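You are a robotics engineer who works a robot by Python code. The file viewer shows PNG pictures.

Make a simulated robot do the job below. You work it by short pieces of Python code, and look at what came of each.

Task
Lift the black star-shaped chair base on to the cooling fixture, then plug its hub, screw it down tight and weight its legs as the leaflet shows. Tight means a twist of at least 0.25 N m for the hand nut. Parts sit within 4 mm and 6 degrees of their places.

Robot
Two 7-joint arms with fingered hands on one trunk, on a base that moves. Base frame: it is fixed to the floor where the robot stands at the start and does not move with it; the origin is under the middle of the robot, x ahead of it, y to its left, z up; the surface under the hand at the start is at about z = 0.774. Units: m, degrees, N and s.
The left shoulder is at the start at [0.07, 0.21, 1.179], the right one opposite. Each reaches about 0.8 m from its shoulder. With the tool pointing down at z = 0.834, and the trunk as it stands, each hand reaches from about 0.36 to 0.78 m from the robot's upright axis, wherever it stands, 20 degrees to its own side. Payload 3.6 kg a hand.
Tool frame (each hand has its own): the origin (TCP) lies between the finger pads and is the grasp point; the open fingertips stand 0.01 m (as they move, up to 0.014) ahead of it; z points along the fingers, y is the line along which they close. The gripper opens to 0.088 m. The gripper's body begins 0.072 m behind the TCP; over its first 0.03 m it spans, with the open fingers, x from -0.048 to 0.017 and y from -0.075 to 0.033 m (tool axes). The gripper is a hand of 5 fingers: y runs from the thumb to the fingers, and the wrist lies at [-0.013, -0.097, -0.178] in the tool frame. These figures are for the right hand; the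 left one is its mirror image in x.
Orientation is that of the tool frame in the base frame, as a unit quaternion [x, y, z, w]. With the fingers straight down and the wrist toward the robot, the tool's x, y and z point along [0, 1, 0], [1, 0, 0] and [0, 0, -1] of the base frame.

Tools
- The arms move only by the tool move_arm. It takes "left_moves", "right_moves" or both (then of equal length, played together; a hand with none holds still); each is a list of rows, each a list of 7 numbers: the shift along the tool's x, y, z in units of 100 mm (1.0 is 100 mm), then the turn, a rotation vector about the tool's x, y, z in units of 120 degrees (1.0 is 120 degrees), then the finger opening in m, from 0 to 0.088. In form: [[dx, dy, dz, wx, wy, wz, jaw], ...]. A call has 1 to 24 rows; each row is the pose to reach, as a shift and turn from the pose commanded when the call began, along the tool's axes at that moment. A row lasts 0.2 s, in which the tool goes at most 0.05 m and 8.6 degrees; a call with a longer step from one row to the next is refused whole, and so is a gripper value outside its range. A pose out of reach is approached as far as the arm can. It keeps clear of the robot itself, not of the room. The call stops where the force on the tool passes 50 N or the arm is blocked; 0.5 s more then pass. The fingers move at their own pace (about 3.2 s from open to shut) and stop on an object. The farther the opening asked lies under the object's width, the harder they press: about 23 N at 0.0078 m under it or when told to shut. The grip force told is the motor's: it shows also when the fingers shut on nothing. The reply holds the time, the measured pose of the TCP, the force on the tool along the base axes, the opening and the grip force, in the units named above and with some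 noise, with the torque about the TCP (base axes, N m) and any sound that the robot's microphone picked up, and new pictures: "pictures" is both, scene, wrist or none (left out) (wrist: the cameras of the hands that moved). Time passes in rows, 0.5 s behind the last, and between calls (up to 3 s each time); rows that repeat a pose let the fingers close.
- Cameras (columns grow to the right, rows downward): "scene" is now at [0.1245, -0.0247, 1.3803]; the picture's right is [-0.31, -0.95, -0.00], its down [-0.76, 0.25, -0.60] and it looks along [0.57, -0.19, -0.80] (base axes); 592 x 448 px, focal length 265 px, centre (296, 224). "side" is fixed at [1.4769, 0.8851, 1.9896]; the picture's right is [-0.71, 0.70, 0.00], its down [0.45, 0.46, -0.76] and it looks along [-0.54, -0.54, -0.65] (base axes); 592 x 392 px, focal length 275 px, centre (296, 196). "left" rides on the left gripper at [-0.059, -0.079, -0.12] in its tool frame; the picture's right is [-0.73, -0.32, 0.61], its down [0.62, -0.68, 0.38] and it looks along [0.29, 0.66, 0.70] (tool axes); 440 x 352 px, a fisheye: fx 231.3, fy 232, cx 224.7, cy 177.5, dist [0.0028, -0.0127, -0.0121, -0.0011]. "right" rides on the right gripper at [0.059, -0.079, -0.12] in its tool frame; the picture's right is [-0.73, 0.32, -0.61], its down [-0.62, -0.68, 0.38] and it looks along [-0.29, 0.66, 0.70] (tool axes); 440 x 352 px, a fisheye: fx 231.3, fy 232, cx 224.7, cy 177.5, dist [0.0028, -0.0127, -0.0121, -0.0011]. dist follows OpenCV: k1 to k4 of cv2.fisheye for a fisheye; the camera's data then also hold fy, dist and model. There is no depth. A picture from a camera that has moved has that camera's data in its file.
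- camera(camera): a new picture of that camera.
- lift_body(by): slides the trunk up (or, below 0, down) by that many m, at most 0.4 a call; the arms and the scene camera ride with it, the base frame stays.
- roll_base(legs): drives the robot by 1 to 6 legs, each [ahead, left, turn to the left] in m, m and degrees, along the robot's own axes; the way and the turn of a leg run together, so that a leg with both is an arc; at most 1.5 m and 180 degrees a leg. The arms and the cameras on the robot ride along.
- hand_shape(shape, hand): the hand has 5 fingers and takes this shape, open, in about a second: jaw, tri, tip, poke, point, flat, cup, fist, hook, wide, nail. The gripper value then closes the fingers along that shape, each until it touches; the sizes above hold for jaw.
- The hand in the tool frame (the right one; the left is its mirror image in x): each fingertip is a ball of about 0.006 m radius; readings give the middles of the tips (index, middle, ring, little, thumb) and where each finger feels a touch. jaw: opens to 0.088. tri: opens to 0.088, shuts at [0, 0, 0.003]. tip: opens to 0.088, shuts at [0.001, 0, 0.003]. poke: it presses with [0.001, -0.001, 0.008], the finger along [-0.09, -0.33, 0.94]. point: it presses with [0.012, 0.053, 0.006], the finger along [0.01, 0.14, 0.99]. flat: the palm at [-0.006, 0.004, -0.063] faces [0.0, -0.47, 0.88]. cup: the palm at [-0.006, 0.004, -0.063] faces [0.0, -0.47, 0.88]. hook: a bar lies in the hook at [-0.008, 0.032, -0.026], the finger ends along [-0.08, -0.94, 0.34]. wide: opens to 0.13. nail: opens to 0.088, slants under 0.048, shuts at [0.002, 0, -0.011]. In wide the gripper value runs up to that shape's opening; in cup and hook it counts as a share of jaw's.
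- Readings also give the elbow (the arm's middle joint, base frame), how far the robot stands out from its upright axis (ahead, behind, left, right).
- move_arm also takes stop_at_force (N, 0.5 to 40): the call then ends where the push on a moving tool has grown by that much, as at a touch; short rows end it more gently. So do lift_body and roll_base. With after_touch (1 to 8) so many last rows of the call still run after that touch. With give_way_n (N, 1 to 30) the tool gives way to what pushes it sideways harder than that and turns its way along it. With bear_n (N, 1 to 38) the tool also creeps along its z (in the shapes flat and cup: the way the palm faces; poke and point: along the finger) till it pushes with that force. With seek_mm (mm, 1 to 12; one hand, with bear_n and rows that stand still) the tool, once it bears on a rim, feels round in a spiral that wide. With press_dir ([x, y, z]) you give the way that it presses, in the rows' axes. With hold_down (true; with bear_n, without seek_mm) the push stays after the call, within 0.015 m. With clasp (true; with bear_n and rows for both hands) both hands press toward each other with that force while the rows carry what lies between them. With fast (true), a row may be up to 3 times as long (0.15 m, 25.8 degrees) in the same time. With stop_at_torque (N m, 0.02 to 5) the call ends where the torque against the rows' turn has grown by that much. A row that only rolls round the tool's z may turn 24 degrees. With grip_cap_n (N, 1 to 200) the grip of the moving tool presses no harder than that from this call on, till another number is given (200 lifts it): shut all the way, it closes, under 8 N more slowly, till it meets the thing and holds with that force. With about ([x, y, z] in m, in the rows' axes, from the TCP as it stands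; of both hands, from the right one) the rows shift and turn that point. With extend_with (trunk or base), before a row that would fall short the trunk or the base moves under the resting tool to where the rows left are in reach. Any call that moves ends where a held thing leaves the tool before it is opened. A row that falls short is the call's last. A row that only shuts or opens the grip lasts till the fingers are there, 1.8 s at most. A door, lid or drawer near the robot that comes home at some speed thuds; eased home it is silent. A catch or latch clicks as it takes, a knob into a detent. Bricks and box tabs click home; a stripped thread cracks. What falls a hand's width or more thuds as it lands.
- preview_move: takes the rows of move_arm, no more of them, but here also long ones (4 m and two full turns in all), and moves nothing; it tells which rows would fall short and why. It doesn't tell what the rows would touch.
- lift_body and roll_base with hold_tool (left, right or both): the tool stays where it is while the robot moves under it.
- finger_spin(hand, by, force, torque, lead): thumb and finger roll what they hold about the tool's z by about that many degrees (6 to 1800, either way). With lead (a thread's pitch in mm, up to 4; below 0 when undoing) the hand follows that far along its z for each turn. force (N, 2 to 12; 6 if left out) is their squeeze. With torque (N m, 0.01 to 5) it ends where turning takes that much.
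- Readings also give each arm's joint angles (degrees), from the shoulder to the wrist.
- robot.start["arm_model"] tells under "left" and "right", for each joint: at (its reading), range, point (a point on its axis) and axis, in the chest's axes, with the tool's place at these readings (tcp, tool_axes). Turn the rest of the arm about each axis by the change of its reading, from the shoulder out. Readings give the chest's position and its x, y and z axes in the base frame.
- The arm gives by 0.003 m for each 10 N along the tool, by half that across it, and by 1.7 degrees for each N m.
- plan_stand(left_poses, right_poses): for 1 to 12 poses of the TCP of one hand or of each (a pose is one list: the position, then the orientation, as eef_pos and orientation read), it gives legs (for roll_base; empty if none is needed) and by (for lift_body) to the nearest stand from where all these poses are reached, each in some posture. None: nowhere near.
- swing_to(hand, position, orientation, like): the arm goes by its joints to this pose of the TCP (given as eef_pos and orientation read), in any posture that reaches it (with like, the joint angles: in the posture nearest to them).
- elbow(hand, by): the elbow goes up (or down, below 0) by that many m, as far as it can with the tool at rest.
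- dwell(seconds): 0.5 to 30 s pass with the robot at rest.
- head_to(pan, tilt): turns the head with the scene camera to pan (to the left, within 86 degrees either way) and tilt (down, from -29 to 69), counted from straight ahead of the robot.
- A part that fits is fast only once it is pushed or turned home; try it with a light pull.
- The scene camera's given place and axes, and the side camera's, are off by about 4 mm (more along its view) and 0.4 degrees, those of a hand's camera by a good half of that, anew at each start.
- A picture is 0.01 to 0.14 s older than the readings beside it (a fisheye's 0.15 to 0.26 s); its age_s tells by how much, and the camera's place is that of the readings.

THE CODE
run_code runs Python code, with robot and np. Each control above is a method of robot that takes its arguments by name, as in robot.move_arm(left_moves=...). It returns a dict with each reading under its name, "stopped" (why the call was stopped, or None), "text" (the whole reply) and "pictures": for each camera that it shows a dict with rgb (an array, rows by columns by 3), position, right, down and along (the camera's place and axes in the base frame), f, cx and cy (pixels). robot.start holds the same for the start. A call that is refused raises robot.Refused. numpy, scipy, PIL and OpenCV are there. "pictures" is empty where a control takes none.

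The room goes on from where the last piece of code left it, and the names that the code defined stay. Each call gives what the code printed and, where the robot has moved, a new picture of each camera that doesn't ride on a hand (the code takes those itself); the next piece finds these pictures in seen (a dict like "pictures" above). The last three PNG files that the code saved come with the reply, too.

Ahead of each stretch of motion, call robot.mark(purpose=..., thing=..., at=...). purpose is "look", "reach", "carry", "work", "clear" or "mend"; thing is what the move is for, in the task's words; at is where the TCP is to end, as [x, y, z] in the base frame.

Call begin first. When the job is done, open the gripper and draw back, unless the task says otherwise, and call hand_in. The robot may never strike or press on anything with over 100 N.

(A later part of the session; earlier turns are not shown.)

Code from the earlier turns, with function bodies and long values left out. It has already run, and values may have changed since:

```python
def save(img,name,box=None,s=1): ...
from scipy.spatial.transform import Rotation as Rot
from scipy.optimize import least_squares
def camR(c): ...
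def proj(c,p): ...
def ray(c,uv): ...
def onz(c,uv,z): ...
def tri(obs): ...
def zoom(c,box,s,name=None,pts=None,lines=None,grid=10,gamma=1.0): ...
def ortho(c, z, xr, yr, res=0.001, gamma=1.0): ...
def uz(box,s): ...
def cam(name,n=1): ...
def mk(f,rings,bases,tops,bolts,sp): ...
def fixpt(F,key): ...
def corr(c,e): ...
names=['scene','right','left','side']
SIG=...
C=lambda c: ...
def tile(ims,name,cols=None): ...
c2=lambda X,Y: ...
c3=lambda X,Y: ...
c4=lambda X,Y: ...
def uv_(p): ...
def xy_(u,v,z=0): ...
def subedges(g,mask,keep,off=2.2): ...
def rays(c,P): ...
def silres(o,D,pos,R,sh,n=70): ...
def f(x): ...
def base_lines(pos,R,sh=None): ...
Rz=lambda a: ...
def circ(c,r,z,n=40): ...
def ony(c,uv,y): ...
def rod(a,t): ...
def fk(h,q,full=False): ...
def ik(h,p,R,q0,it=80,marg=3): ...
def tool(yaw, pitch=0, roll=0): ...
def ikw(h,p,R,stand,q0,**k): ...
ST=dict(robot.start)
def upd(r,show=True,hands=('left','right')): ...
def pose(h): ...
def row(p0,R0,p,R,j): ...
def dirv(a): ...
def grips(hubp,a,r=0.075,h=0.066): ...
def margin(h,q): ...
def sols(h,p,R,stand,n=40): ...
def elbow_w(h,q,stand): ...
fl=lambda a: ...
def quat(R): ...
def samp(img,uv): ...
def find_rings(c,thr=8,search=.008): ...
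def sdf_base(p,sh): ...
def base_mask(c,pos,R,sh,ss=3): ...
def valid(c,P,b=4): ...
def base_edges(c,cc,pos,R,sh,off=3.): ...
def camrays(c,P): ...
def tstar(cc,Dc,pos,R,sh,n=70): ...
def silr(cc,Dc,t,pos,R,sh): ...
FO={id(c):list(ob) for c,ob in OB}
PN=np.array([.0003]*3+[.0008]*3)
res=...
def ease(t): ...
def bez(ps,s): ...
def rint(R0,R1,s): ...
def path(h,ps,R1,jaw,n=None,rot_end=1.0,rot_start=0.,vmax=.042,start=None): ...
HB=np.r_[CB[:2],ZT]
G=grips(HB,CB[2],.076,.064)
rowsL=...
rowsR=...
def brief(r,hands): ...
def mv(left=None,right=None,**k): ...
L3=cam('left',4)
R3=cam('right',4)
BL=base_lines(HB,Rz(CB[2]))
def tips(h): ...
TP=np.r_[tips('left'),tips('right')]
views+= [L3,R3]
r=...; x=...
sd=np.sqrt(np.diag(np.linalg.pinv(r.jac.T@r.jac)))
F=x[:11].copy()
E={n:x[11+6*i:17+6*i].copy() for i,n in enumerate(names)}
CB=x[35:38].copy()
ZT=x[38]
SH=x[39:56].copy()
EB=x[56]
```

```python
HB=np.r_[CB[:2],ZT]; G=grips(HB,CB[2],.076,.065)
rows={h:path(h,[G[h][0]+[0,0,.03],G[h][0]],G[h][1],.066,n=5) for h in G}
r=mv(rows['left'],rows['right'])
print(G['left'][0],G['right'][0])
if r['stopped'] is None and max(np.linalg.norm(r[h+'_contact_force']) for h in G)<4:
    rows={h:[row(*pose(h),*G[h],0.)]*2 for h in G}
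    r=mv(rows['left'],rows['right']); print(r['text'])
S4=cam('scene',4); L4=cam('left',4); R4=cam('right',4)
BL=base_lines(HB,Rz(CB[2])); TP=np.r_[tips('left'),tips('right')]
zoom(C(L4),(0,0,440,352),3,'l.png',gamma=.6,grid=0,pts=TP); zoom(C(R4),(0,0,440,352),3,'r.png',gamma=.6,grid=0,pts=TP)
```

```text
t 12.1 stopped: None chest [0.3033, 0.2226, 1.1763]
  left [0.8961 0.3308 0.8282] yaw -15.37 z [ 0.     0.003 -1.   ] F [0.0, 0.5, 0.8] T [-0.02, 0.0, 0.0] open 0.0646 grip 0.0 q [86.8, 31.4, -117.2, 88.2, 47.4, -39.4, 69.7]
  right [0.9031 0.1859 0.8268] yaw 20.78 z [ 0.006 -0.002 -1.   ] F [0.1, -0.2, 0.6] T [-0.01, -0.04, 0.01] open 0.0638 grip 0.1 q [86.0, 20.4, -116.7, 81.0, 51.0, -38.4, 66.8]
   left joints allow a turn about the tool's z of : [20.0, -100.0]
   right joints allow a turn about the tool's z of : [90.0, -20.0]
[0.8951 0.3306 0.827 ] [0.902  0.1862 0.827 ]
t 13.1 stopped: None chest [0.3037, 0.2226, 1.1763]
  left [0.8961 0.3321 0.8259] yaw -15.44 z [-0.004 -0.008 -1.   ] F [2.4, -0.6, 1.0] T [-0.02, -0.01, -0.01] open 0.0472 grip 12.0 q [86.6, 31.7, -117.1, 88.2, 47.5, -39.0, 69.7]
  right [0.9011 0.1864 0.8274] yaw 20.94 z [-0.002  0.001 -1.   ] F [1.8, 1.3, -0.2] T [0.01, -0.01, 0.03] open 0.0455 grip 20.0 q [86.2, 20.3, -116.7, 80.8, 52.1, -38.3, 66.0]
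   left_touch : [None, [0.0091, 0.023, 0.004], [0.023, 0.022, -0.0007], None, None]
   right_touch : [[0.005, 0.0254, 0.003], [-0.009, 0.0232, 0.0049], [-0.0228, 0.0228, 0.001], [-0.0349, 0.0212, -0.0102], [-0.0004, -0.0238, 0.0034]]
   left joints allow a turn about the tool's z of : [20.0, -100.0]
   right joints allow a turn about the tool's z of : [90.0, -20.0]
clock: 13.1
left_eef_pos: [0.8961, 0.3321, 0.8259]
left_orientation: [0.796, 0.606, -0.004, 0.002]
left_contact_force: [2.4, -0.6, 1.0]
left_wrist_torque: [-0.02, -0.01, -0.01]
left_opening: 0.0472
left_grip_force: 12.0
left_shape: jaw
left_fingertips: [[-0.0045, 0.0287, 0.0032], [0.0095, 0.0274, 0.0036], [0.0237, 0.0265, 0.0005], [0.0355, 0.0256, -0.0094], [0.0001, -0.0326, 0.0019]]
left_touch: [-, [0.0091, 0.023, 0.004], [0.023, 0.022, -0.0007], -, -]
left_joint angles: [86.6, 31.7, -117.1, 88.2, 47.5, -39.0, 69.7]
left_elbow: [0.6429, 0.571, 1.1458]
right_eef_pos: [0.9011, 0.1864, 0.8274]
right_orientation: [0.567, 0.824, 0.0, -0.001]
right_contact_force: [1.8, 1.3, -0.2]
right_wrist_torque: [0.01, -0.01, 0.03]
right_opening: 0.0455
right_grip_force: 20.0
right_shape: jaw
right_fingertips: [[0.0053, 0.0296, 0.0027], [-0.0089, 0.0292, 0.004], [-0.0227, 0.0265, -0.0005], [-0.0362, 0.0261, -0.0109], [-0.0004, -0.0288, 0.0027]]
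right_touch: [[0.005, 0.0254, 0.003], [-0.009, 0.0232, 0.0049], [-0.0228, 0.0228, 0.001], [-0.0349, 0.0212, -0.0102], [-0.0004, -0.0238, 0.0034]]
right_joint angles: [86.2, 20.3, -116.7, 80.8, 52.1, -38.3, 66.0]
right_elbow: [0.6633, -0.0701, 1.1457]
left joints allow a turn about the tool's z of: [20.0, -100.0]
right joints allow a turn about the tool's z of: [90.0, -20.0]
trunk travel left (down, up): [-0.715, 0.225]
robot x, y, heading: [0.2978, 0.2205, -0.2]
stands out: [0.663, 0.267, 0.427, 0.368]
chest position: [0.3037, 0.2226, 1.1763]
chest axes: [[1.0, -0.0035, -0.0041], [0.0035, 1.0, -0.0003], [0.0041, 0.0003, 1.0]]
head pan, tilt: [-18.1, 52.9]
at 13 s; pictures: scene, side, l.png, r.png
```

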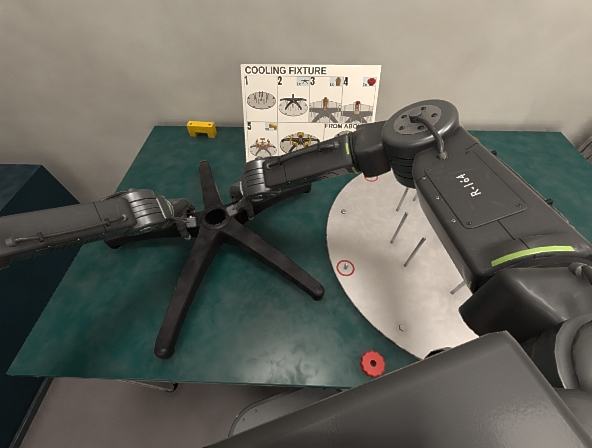

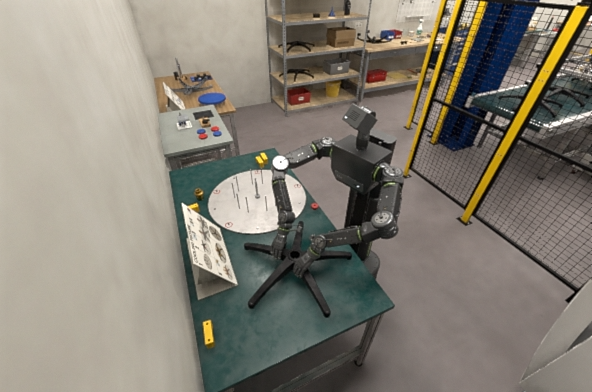

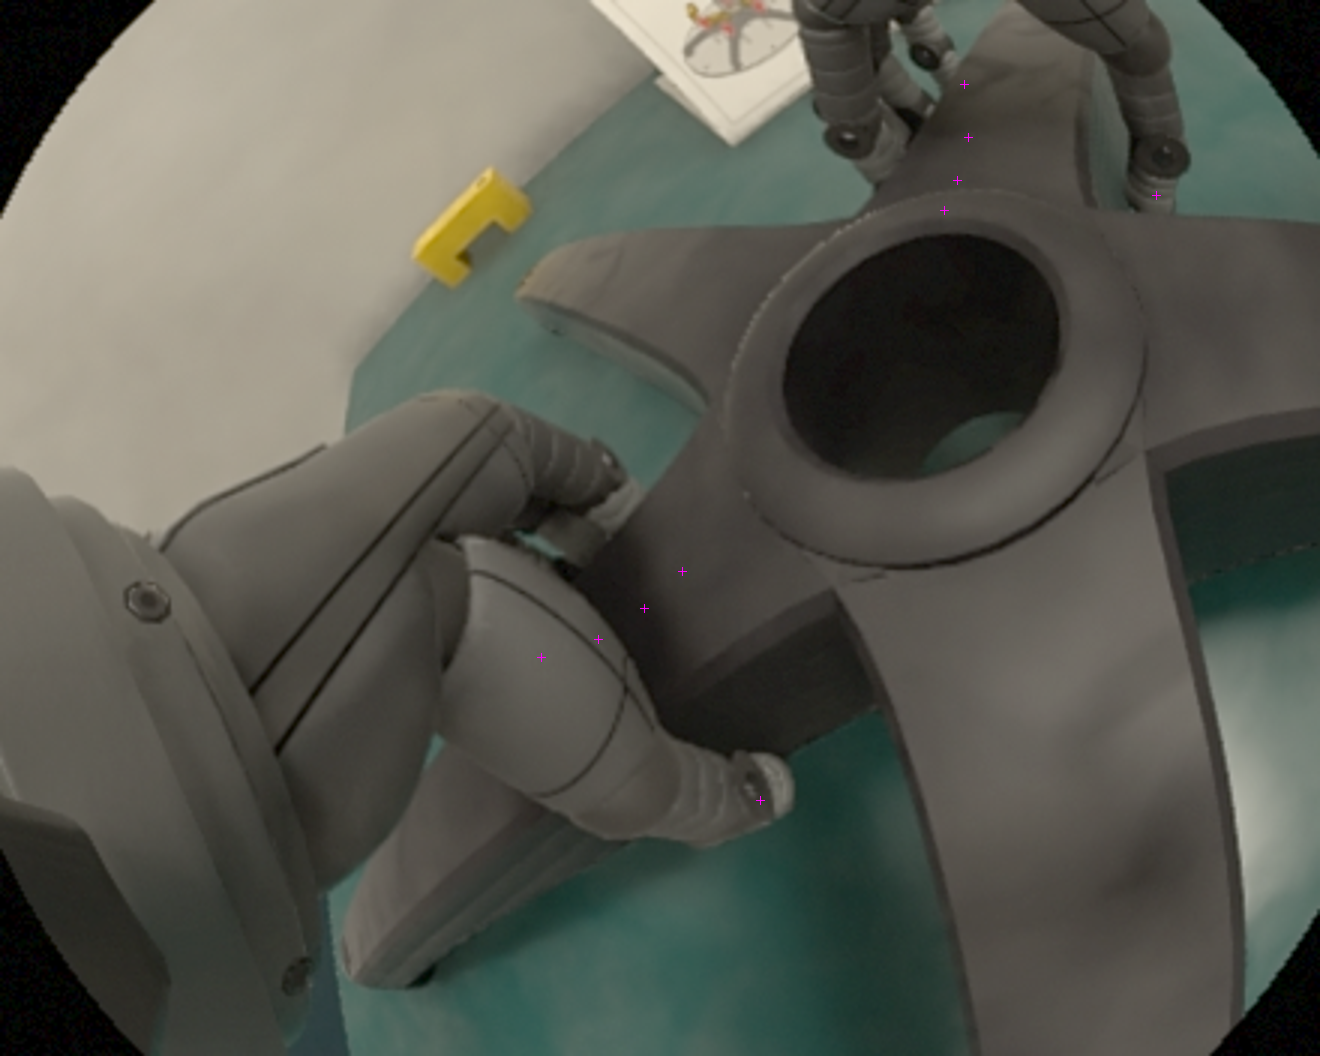

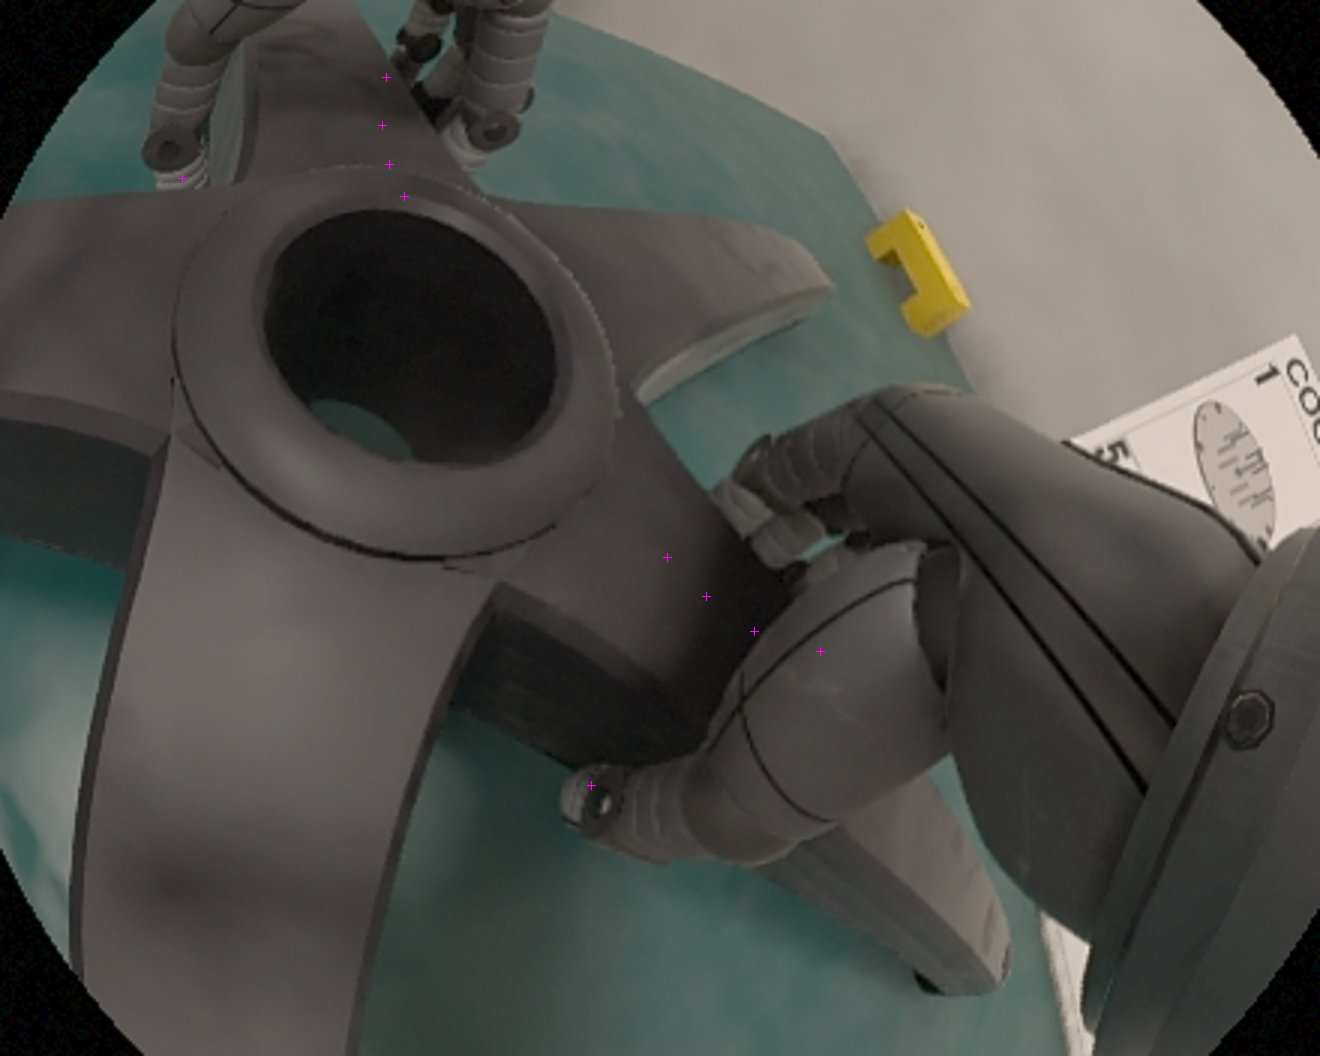

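```python
r=upd(robot.dwell(seconds=0.5),False); brief(r,['left','right']); print(r['left_fingertips'])
```

```text
t 13.6 stopped: None chest [0.3036, 0.2227, 1.1763]
  left [0.8956 0.3321 0.8258] yaw -15.53 z [-0.004 -0.008 -1.   ] F [1.0, 0.0, 0.0] T [0.01, 0.04, -0.14] open 0.0396 grip 22.1 q [86.6, 31.7, -117.2, 88.2, 47.7, -38.9, 69.5]
  right [0.9008 0.1864 0.8273] yaw 21.10 z [-0.002  0.001 -1.   ] F [1.9, 1.2, 0.3] T [-0.01, 0.03, 0.2] open 0.0402 grip 22.5 q [86.2, 20.3, -116.8, 80.8, 52.3, -38.1, 65.8]
   left_mean force : [0.91, 0.59, 0.7]
   left_touch : [[-0.0056, 0.0241, 0.0026], [0.0089, 0.0235, 0.0032], [0.0234, 0.0218, 0.0], [0.0356, 0.0214, -0.0097], [-0.0005, -0.0245, 0.0031]]
   right_mean force : [1.87, -0.02, 0.31]
   right_touch : [[0.0046, 0.0252, 0.0031], [-0.009, 0.024, 0.0036], [-0.0221, 0.0229, -0.0001], [-0.0352, 0.0216, -0.0098], [-0.0005, -0.0244, 0.0016]]
[[-0.0044, 0.0267, 0.0027], [0.0086, 0.0271, 0.0035], [0.0229, 0.0263, -0.0008], [0.0355, 0.0256, -0.0094], [0.0002, -0.0282, 0.0035]]
at 14 s; pictures: scene, side
```

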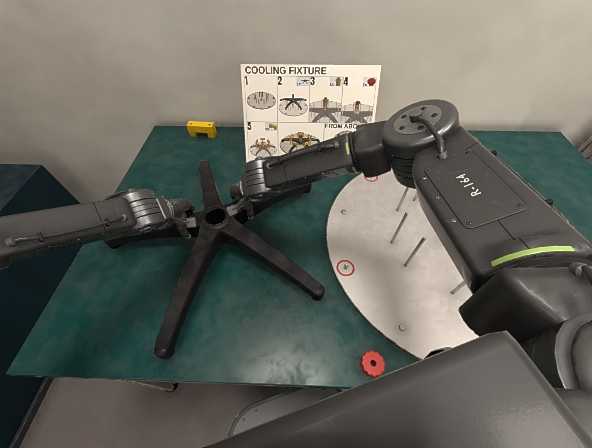

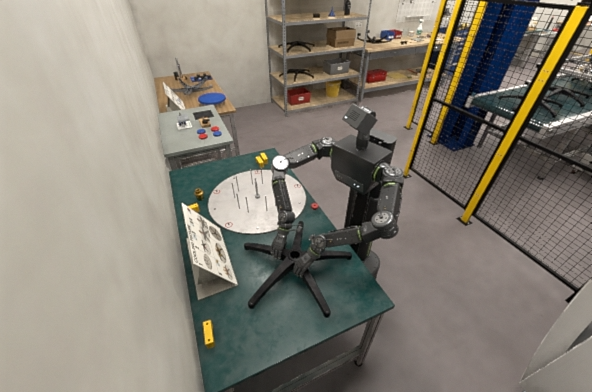

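```python
def rigid(c,dps,dR,n,jaw=0.,rot=(0,1),lin=.3):
    out={}
    for h in('left','right'):
        p0,R0=pose(h); rows=[]
        for i in range(1,n+1):
            t=i/n; e=(1-lin)*ease(t)+lin*t; tt=np.clip((t-rot[0])/(rot[1]-rot[0]),0,1); Q=rint(np.eye(3),dR,(1-lin)*ease(tt)+lin*tt)
            rows.append(row(p0,R0,c+Q@(p0-c)+bez([np.zeros(3)]+list(dps),e),Q@R0,jaw))
        out[h]=rows
    return out['left'],out['right']
def fit_base(cs,pos,R,offs=(7,4,3),ex=None,verbose=True):
    ccs=[C(c) for c in cs] if ex is None else ex
    for off in offs:
        ED=[]
        for c,cc in zip(cs,ccs):
            Pp=base_edges(c,cc,pos,R,SH,off if c['name']!='side' else min(off,3))[::2]; Dc=camrays(c,Pp); ED.append((Dc,tstar(cc,Dc,pos,R,SH)))
        def f(y):
            p=pos+y[:3]/1000; Q=Rot.from_rotvec(y[3:],degrees=True).as_matrix()@R
            return np.concatenate([(silr(cc,Dc,t,p,Q,SH)-EB)/np.hypot(.3,.0004/t*cc['f']) for cc,(Dc,t) in zip(ccs,ED)])
        r=least_squares(f,np.zeros(6),loss='cauchy',f_scale=max(1.5,off-1.5),diff_step=None)
        pos=pos+r.x[:3]/1000; R=Rot.from_rotvec(r.x[3:],degrees=True).as_matrix()@R
    if verbose: print('base',pos,'zyx',Rot.from_matrix(R).as_euler('zyx',degrees=True).round(2),'n',[len(e[0]) for e in ED],'med',np.median(np.abs(r.fun)).round(2),'sd',np.sqrt(np.diag(np.linalg.pinv(r.jac.T@r.jac))).round(2))
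    return pos,R
def feet(pos,R): return np.array([pos+R@(dirv(72*k)*.298) for k in range(5)])
def allcams(n=3): return [cam(k,n) for k in('scene','left','right','side')]
A0=allcams(); bp,bR=fit_base(A0,HB,Rz(CB[2]))
FC=np.array([F[0],F[1],F[2]]); FA=F[3]-144
robot.mark(purpose='carry',thing='chair base',at=fl(grips(FC,FA)['right'][0]))
r=mv(*rigid(bp,[[0,0,.035]],np.eye(3),5))
A1=allcams(); bp,bR=fit_base(A1,bp+[0,0,.032],bR); print(feet(bp,bR)[:,2]-ZT)
zoom(C(A1[0]),(80,140,350,380),4,'a.png',gamma=.6,grid=0,lines=base_lines(bp,bR))
```

```text
base [0.8754 0.2583 0.7609] zyx [ 2.77 -0.02 -0.18] n [339, 178, 289, 190] med 0.64 sd [0.06 0.05 0.05 0.02 0.02 0.01]
t 16.1 stopped: None chest [0.3036, 0.2235, 1.1787]
  left [0.8961 0.3315 0.8604] yaw -15.27 z [ 0.   -0.01 -1.  ] F [-1.4, -0.1, -7.5] T [-0.03, -0.19, -0.25] open 0.0353 grip 23.6 q [90.3, 33.5, -115.9, 92.0, 50.9, -41.8, 67.7]
  right [0.9    0.1852 0.8631] yaw 20.68 z [-0.004  0.008 -1.   ] F [0.7, -0.4, -8.3] T [0.03, -0.21, 0.06] open 0.0368 grip 23.4 q [90.7, 22.2, -116.3, 85.5, 55.2, -40.7, 65.7]
   left_touch : [[-0.0051, 0.0232, 0.004], [0.0078, 0.0225, 0.0045], [0.0231, 0.0206, 0.0003], [0.0352, 0.0201, -0.0101], [0.0007, -0.0273, 0.0025]]
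   right_touch : [[0.0045, 0.0248, 0.0023], [-0.0092, 0.0241, 0.0024], [-0.0223, 0.0219, 0.0], [-0.0354, 0.0198, -0.0099], [0.0003, -0.0248, 0.0031]]
   left joints allow a turn about the tool's z of : [20.0, -100.0]
   right joints allow a turn about the tool's z of : [90.0, -20.0]
base [0.8766 0.258  0.7941] zyx [ 1.83 -2.2  -0.02] n [352, 220, 277, 190] med 0.67 sd [0.05 0.04 0.05 0.02 0.03 0.01]
[0.0435 0.0352 0.0225 0.0231 0.036 ]
at 16 s; pictures: scene, side, a.png
```

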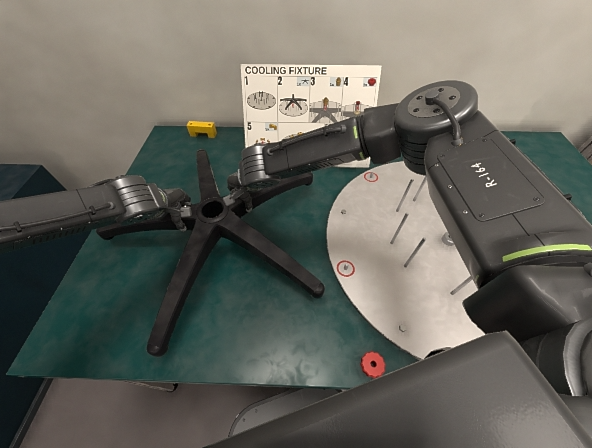

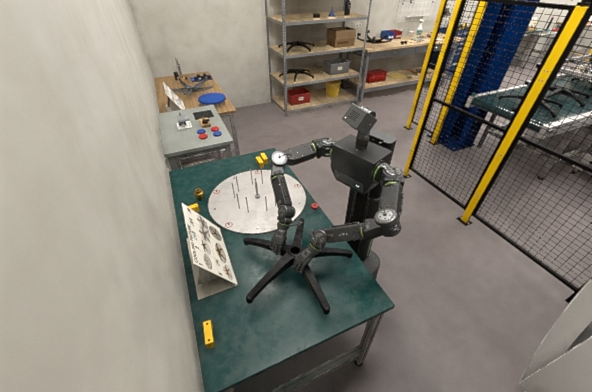

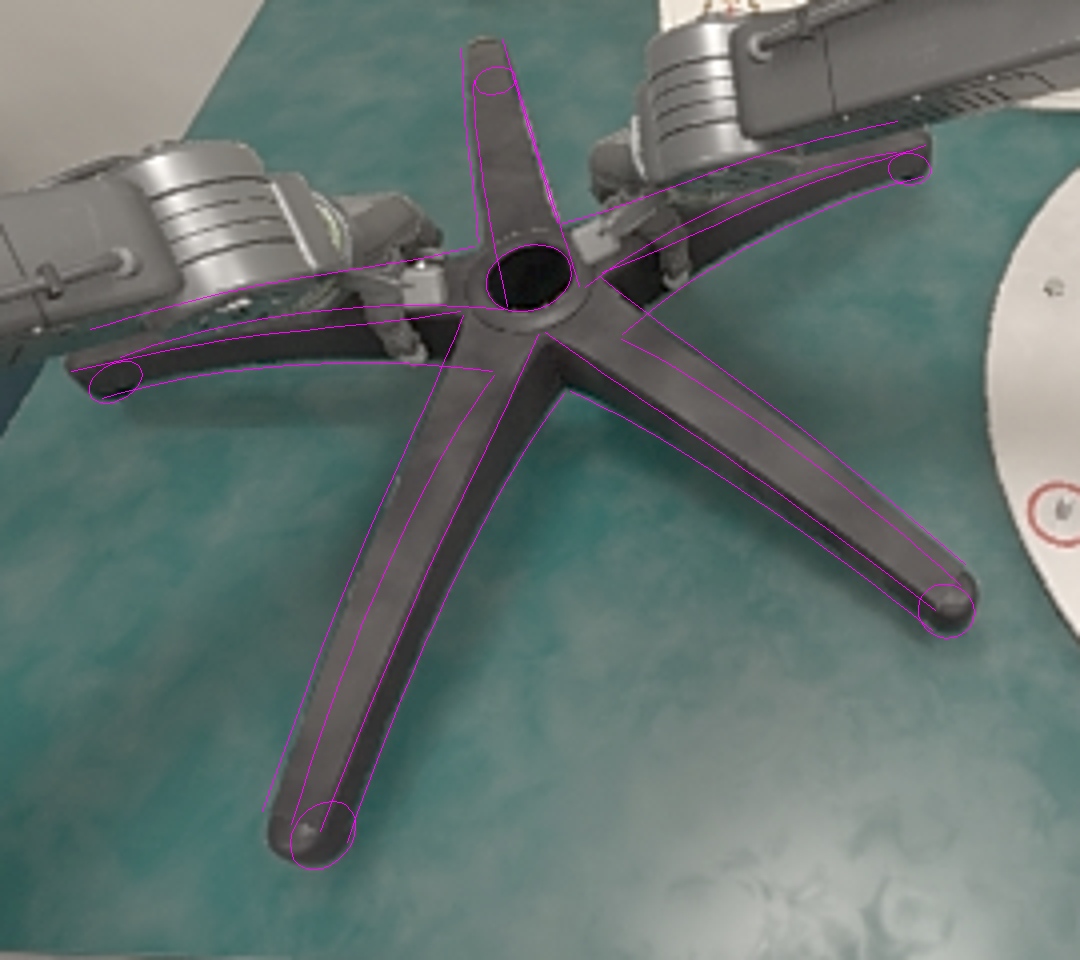

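```python
dR=Rz(FA)@bR.T; dp=np.array([0,0,.962-bp[2]])
rl,rr_=rigid(bp,[dp],dR,10)
pv=robot.preview_move(left_moves=rl,right_moves=rr_)['text']; print(pv.split('\n')[0])
if pv.startswith('every'):
    r=mv(rl,rr_)
    A2=allcams(); bp,bR=fit_base(A2,bp+dp,dR@bR); print(feet(bp,bR)[:,2])
    zoom(C(A2[0]),(0,60,400,380),3,'a.png',gamma=.6,grid=0,lines=base_lines(bp,bR))
```

```text
every row is in reach
t 19.3 stopped: None chest [0.3036, 0.2235, 1.1785]
  left [0.878  0.3344 1.0287] yaw -1.23 z [-0.036 -0.015 -0.999] F [-0.2, -1.7, -7.3] T [0.02, -0.18, -0.17] open 0.0352 grip 22.9 q [109.8, 36.1, -109.9, 101.9, 70.4, -63.8, 72.0]
  right [0.9201 0.1959 1.0293] yaw 34.84 z [-0.04  -0.008 -0.999] F [-0.5, 0.9, -7.8] T [0.13, -0.19, 0.17] open 0.0362 grip 23.3 q [104.9, 23.2, -106.8, 79.5, 92.6, -49.1, 24.0]
   left_touch : [[-0.0057, 0.023, 0.0036], [0.0083, 0.022, 0.0036], [0.023, 0.0214, 0.0], [0.0362, 0.0187, -0.0096], [-0.0009, -0.0261, 0.0027]]
   right_touch : [[0.0049, 0.0249, 0.0022], [-0.0093, 0.0242, 0.0028], [-0.0235, 0.0222, -0.0004], [-0.0356, 0.0209, -0.0096], [0.0002, -0.0245, 0.0021]]
   left joints allow a turn about the tool's z of : [100.0, -80.0]
   right joints allow a turn about the tool's z of : [90.0, -60.0]
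base [0.8771 0.2575 0.963 ] zyx [17.03 -0.32 -0.23] n [486, 222, 283, 200] med 0.75 sd [0.05 0.04 0.05 0.02 0.02 0.01]
[0.9642 0.9618 0.961  0.963  0.9649]
at 19 s; pictures: scene, side, a.png
```

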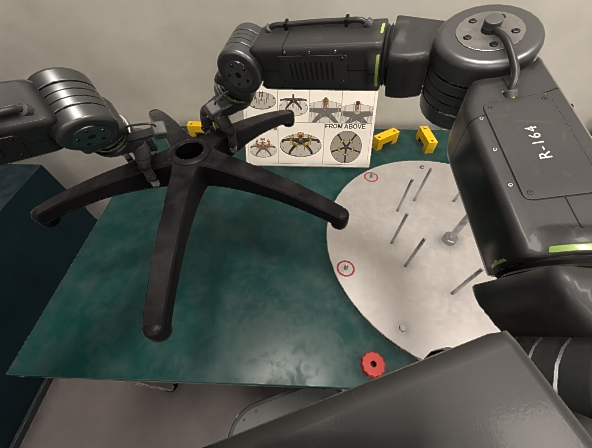

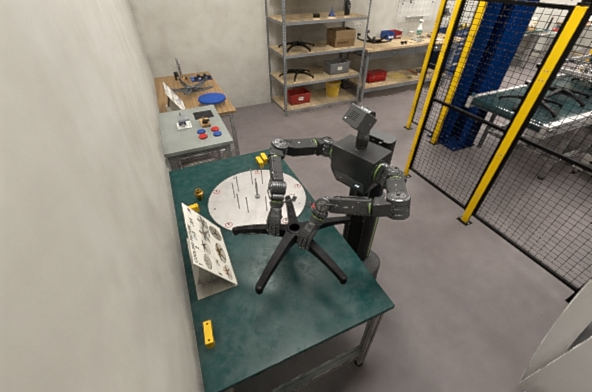

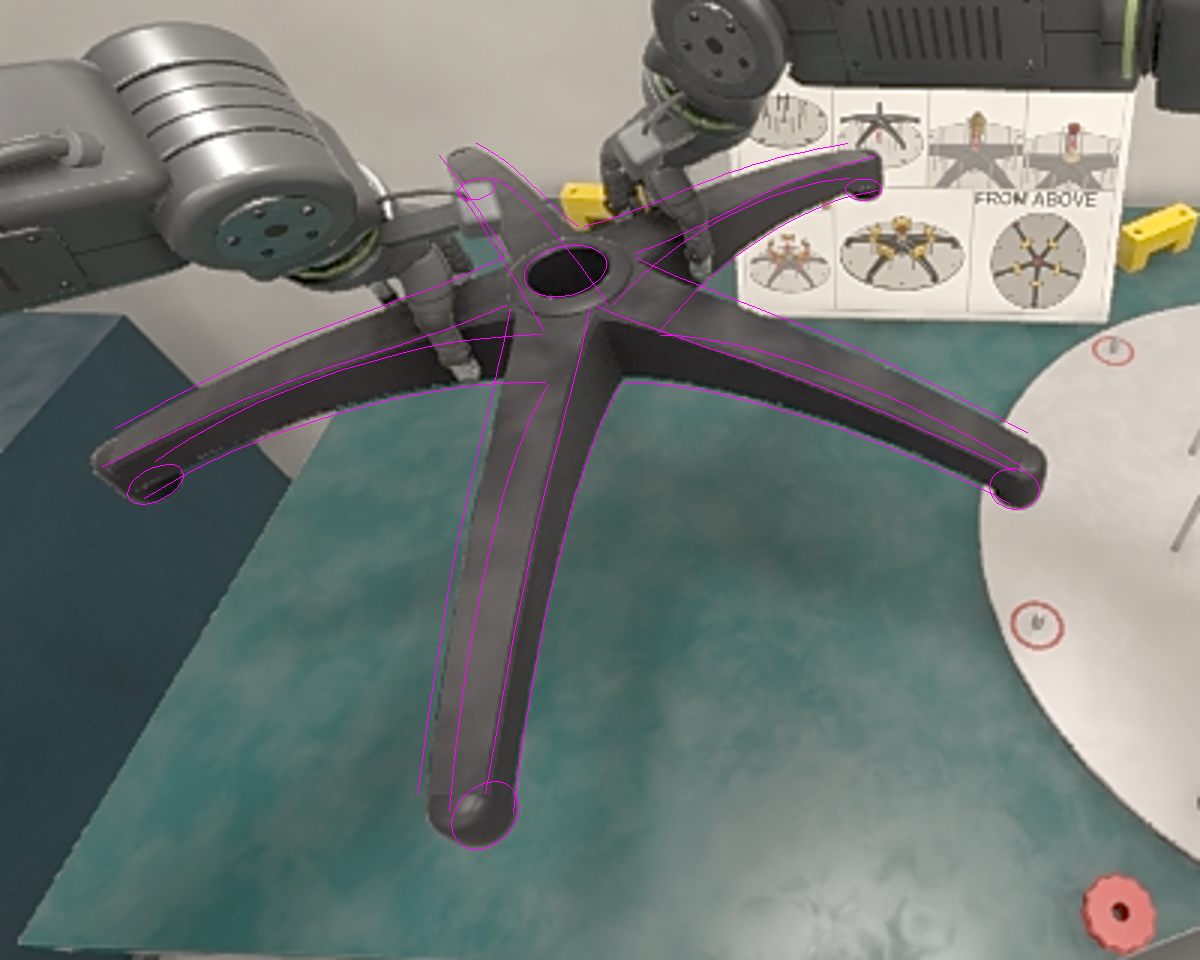

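```python
def stand(): return np.array(ST['robot x, y, heading'],float)
def leg_to(x,y,hd):
    s0=stand(); d_=Rz(s0[2]).T@np.array([x-s0[0],y-s0[1],0]); th=np.radians(hd-s0[2])
    if abs(th)>1e-4:
        M=np.array([[np.sin(th),-(1-np.cos(th))],[1-np.cos(th),np.sin(th)]])/th; d_=np.linalg.solve(M,d_[:2])
    return [float(d_[0]),float(d_[1]),float(hd-s0[2])]
s0=stand(); p_before,R_before=pose('right')
r=upd(robot.roll_base(legs=[leg_to(s0[0]+FC[0]-bp[0],s0[1]+FC[1]-bp[1],s0[2])]),False); brief(r,['left','right']); print(stand())
s1=stand(); Q=Rz(s1[2]-s0[2]); bp=Q@(bp-np.r_[s0[:2],0])+np.r_[s1[:2],0]; bR=Q@bR
A3=allcams(); bp,bR=fit_base(A3,bp,bR); print(feet(bp,bR)[:,2],FC,FA)
for c in A3[:3]: find_rings(c)
FL=[[fixpt(F,('base',i)),fixpt(F,('top',i))] for i in range(10)]+[[FC,fixpt(F,('sp',0))]]
zoom(C(A3[0]),(0,60,400,380),3,'a.png',gamma=.6,grid=0,lines=base_lines(bp,bR)+FL)
zoom(C(A3[1]),(0,0,440,352),2.5,'l.png',gamma=.6,grid=0,lines=FL); zoom(C(A3[2]),(0,0,440,352),2.5,'r.png',gamma=.6,grid=0,lines=FL)
```

```text
t 22.9 stopped: None chest [0.097, -0.35, 1.1801]
  left [ 0.6722 -0.241   1.0273] yaw -1.31 z [-0.033 -0.015 -0.999] F [0.2, -1.9, -8.2] T [0.0, -0.19, -0.18] open 0.0354 grip 23.3 q [109.8, 36.2, -110.0, 101.9, 70.4, -63.8, 72.0]
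  right [ 0.712  -0.3812  1.0303] yaw 34.68 z [-0.041 -0.013 -0.999] F [0.1, 2.0, -8.5] T [0.1, -0.14, 0.11] open 0.0362 grip 22.6 q [104.9, 23.2, -106.8, 79.4, 92.6, -49.1, 23.9]
   left_touch : [[-0.0057, 0.0228, 0.0032], [0.0073, 0.0221, 0.0046], [0.0225, 0.0215, 0.0002], [0.0346, 0.0197, -0.0104], [-0.001, -0.0251, 0.0033]]
   right_touch : [[0.0048, 0.0246, 0.0028], [-0.0093, 0.0245, 0.0026], [-0.0227, 0.0214, -0.0007], [-0.0363, 0.0215, -0.0101], [0.0002, -0.0243, 0.0021]]
[ 0.0906 -0.3541 -0.3   ]
base [ 0.6689 -0.3176  0.9629] zyx [16.68  0.08 -0.19] n [492, 308, 261, 140] med 0.94 sd [0.06 0.05 0.05 0.02 0.02 0.02]
[0.9622 0.9619 0.9629 0.9639 0.9634] [ 0.6699 -0.3173  0.7738] 15.773350927515509
scene 0 [ 0.5 -0.3] [49. 54.]
scene 1 [ 0.7 -0.3] [39. 45.]
scene 2 [ 1.  -0.1] [12. 25.]
scene 4 [0.7 0. ] [33. 46.]
left 4 [0.4 3.2] [43. 47.]
right 2 [0.  2.6] [49. 55.]
at 23 s; pictures: scene, side, a.png, l.png, r.png
```

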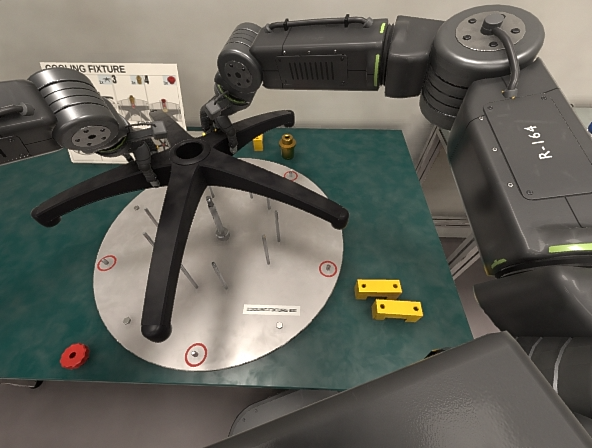

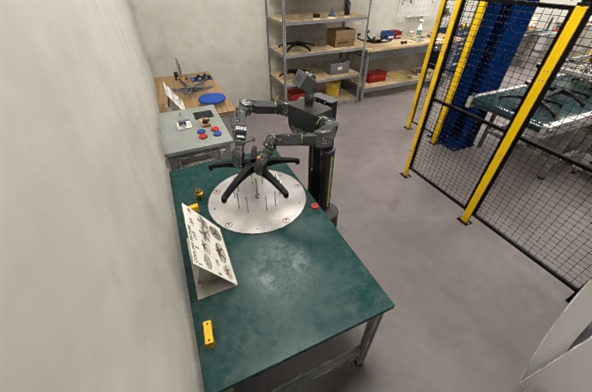

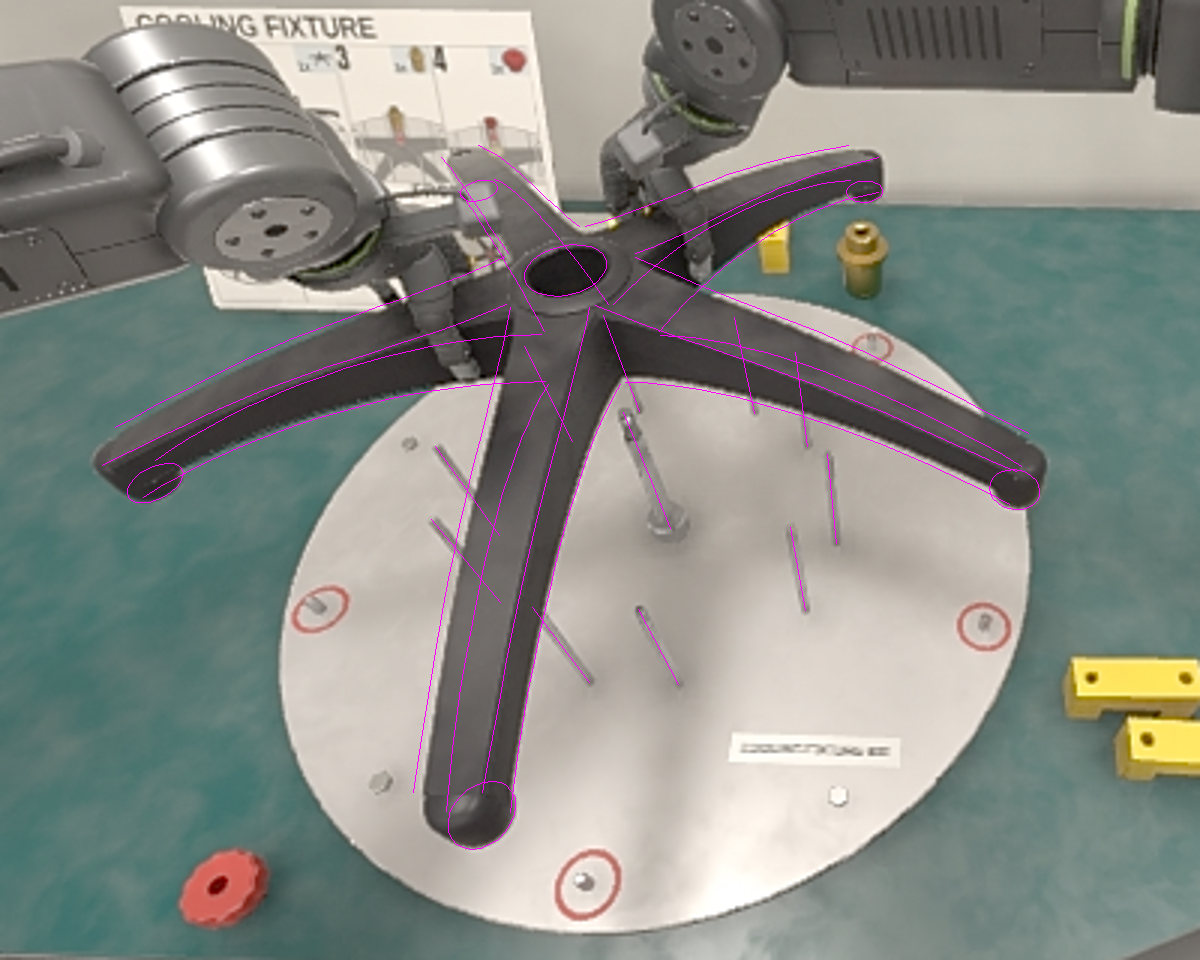

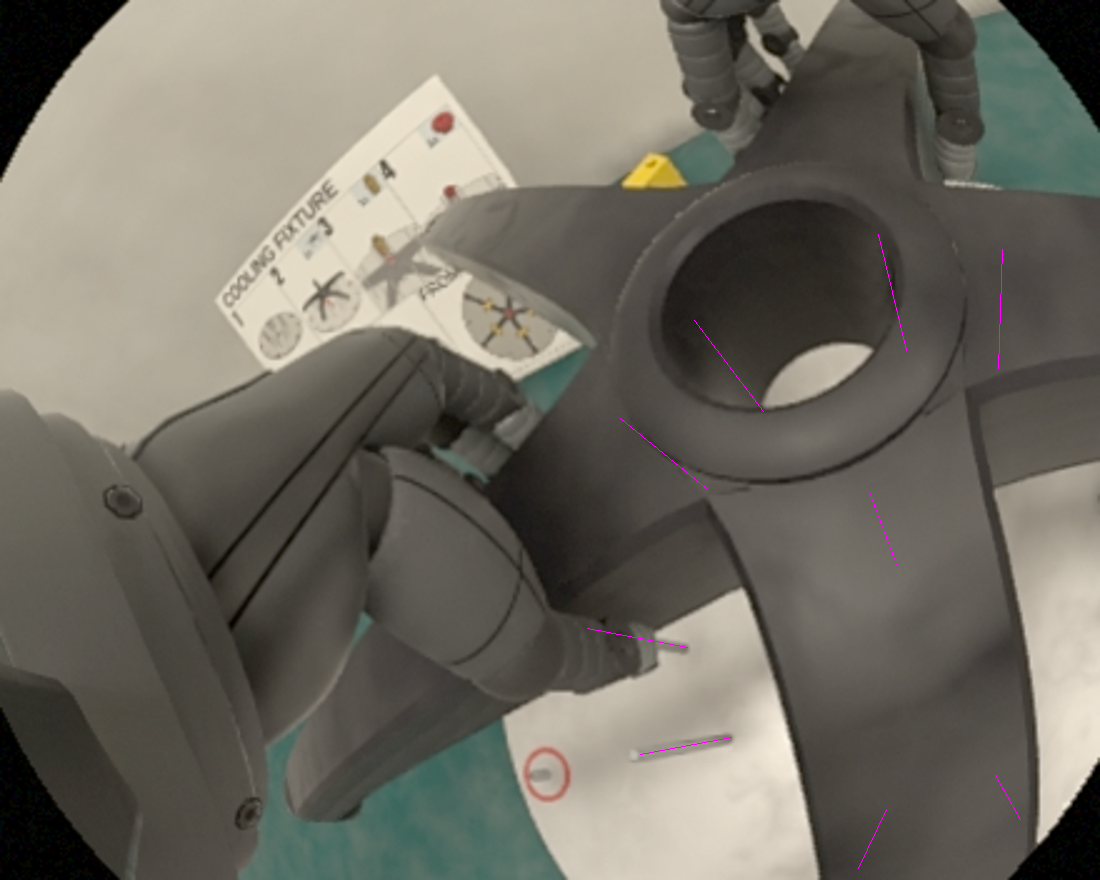

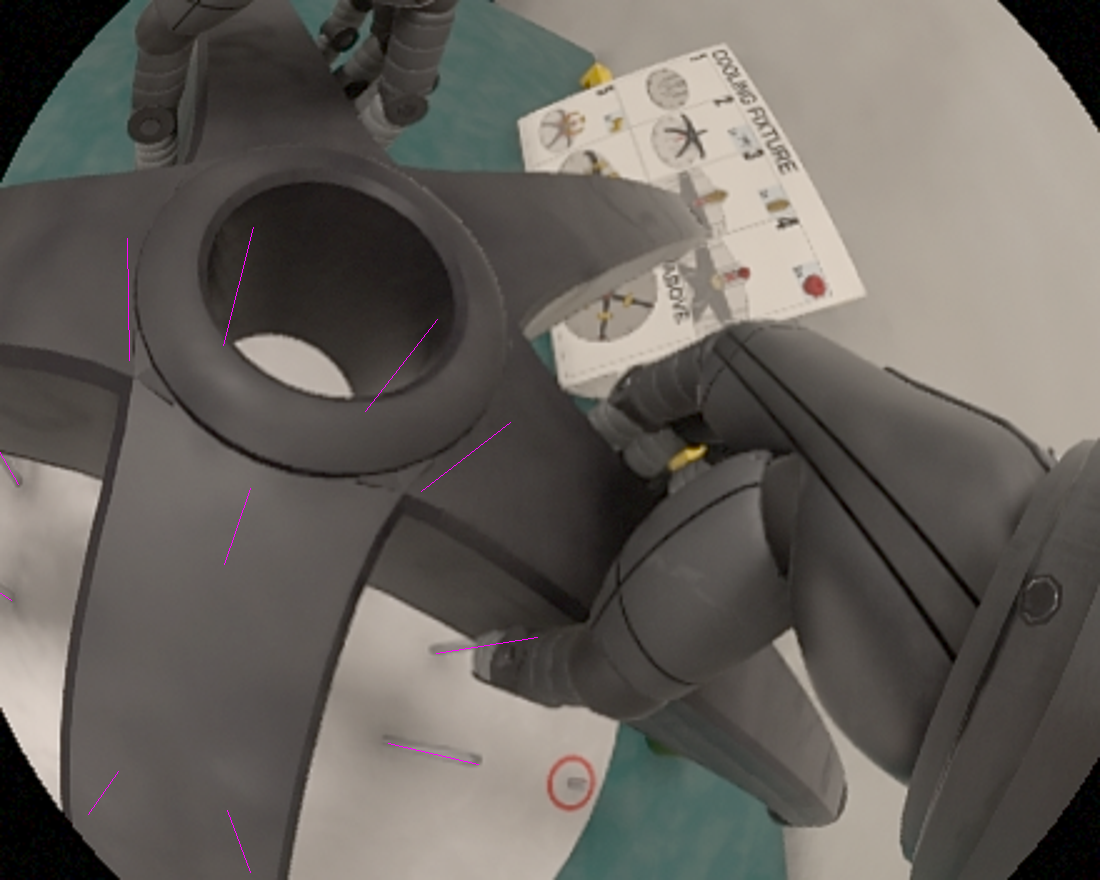

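```python
dR=Rz(FA)@bR.T; dp=FC+[0,0,.026]-bp
rl,rr_=rigid(bp,[[dp[0],dp[1],-.02],dp],dR,12,rot=(0,.4))
r=mv(rl,rr_)
A4=allcams(); bp,bR=fit_base(A4,bp+dp,dR@bR)
def footerr(bp,bR): return ((feet(bp,bR)-feet(FC,Rz(FA)))*1000).round(1)
print(footerr(bp,bR))
for c in A4[:3]: find_rings(c)
zoom(C(A4[0]),(80,140,360,380),5,'a.png',gamma=.6,grid=0,lines=base_lines(bp,bR)+FL)
zoom(C(A4[1]),(0,0,440,352),2.5,'l.png',gamma=.6,grid=0,lines=FL); zoom(C(A4[2]),(0,0,440,352),2.5,'r.png',gamma=.6,grid=0,lines=FL)
```

```text
t 25.7 stopped: None chest [0.097, -0.3509, 1.1765]
  left [ 0.6723 -0.2424  0.8632] yaw -2.29 z [-0.036 -0.015 -0.999] F [0.3, -1.7, -7.6] T [0.03, -0.21, -0.15] open 0.0353 grip 23.0 q [92.6, 32.4, -117.2, 96.3, 49.8, -52.3, 83.5]
  right [ 0.7122 -0.3814  0.8659] yaw 33.81 z [-0.039 -0.004 -0.999] F [-0.6, 0.6, -7.1] T [0.13, -0.14, 0.16] open 0.0359 grip 23.1 q [90.0, 19.6, -114.9, 74.7, 77.8, -33.6, 32.7]
   left_touch : [[-0.005, 0.0226, 0.0036], [0.0086, 0.0217, 0.0038], [0.0224, 0.0212, 0.0006], [0.0349, 0.0191, -0.0102], [0.0, -0.0266, 0.003]]
   right_touch : [[0.0049, 0.025, 0.0029], [-0.01, 0.0234, 0.0042], [-0.023, 0.0223, 0.0013], [-0.0362, 0.0196, -0.0098], [-0.0003, -0.0246, 0.0033]]
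   left joints allow a turn about the tool's z of : [30.0, -90.0]
   right joints allow a turn about the tool's z of : [100.0, 0.0]
base [ 0.6696 -0.3181  0.7985] zyx [15.89 -0.06  0.14] n [373, 227, 246, 132] med 0.73 sd [0.06 0.06 0.06 0.03 0.03 0.02]
[[-0.5 -0.2 25.2]
 [-0.9 -0.8 25.5]
 [-0.5 -1.3 24.7]
 [ 0.1 -1.2 24. ]
 [ 0.2 -0.5 24.3]]
at 26 s; pictures: scene, side, a.png, l.png, r.png
```

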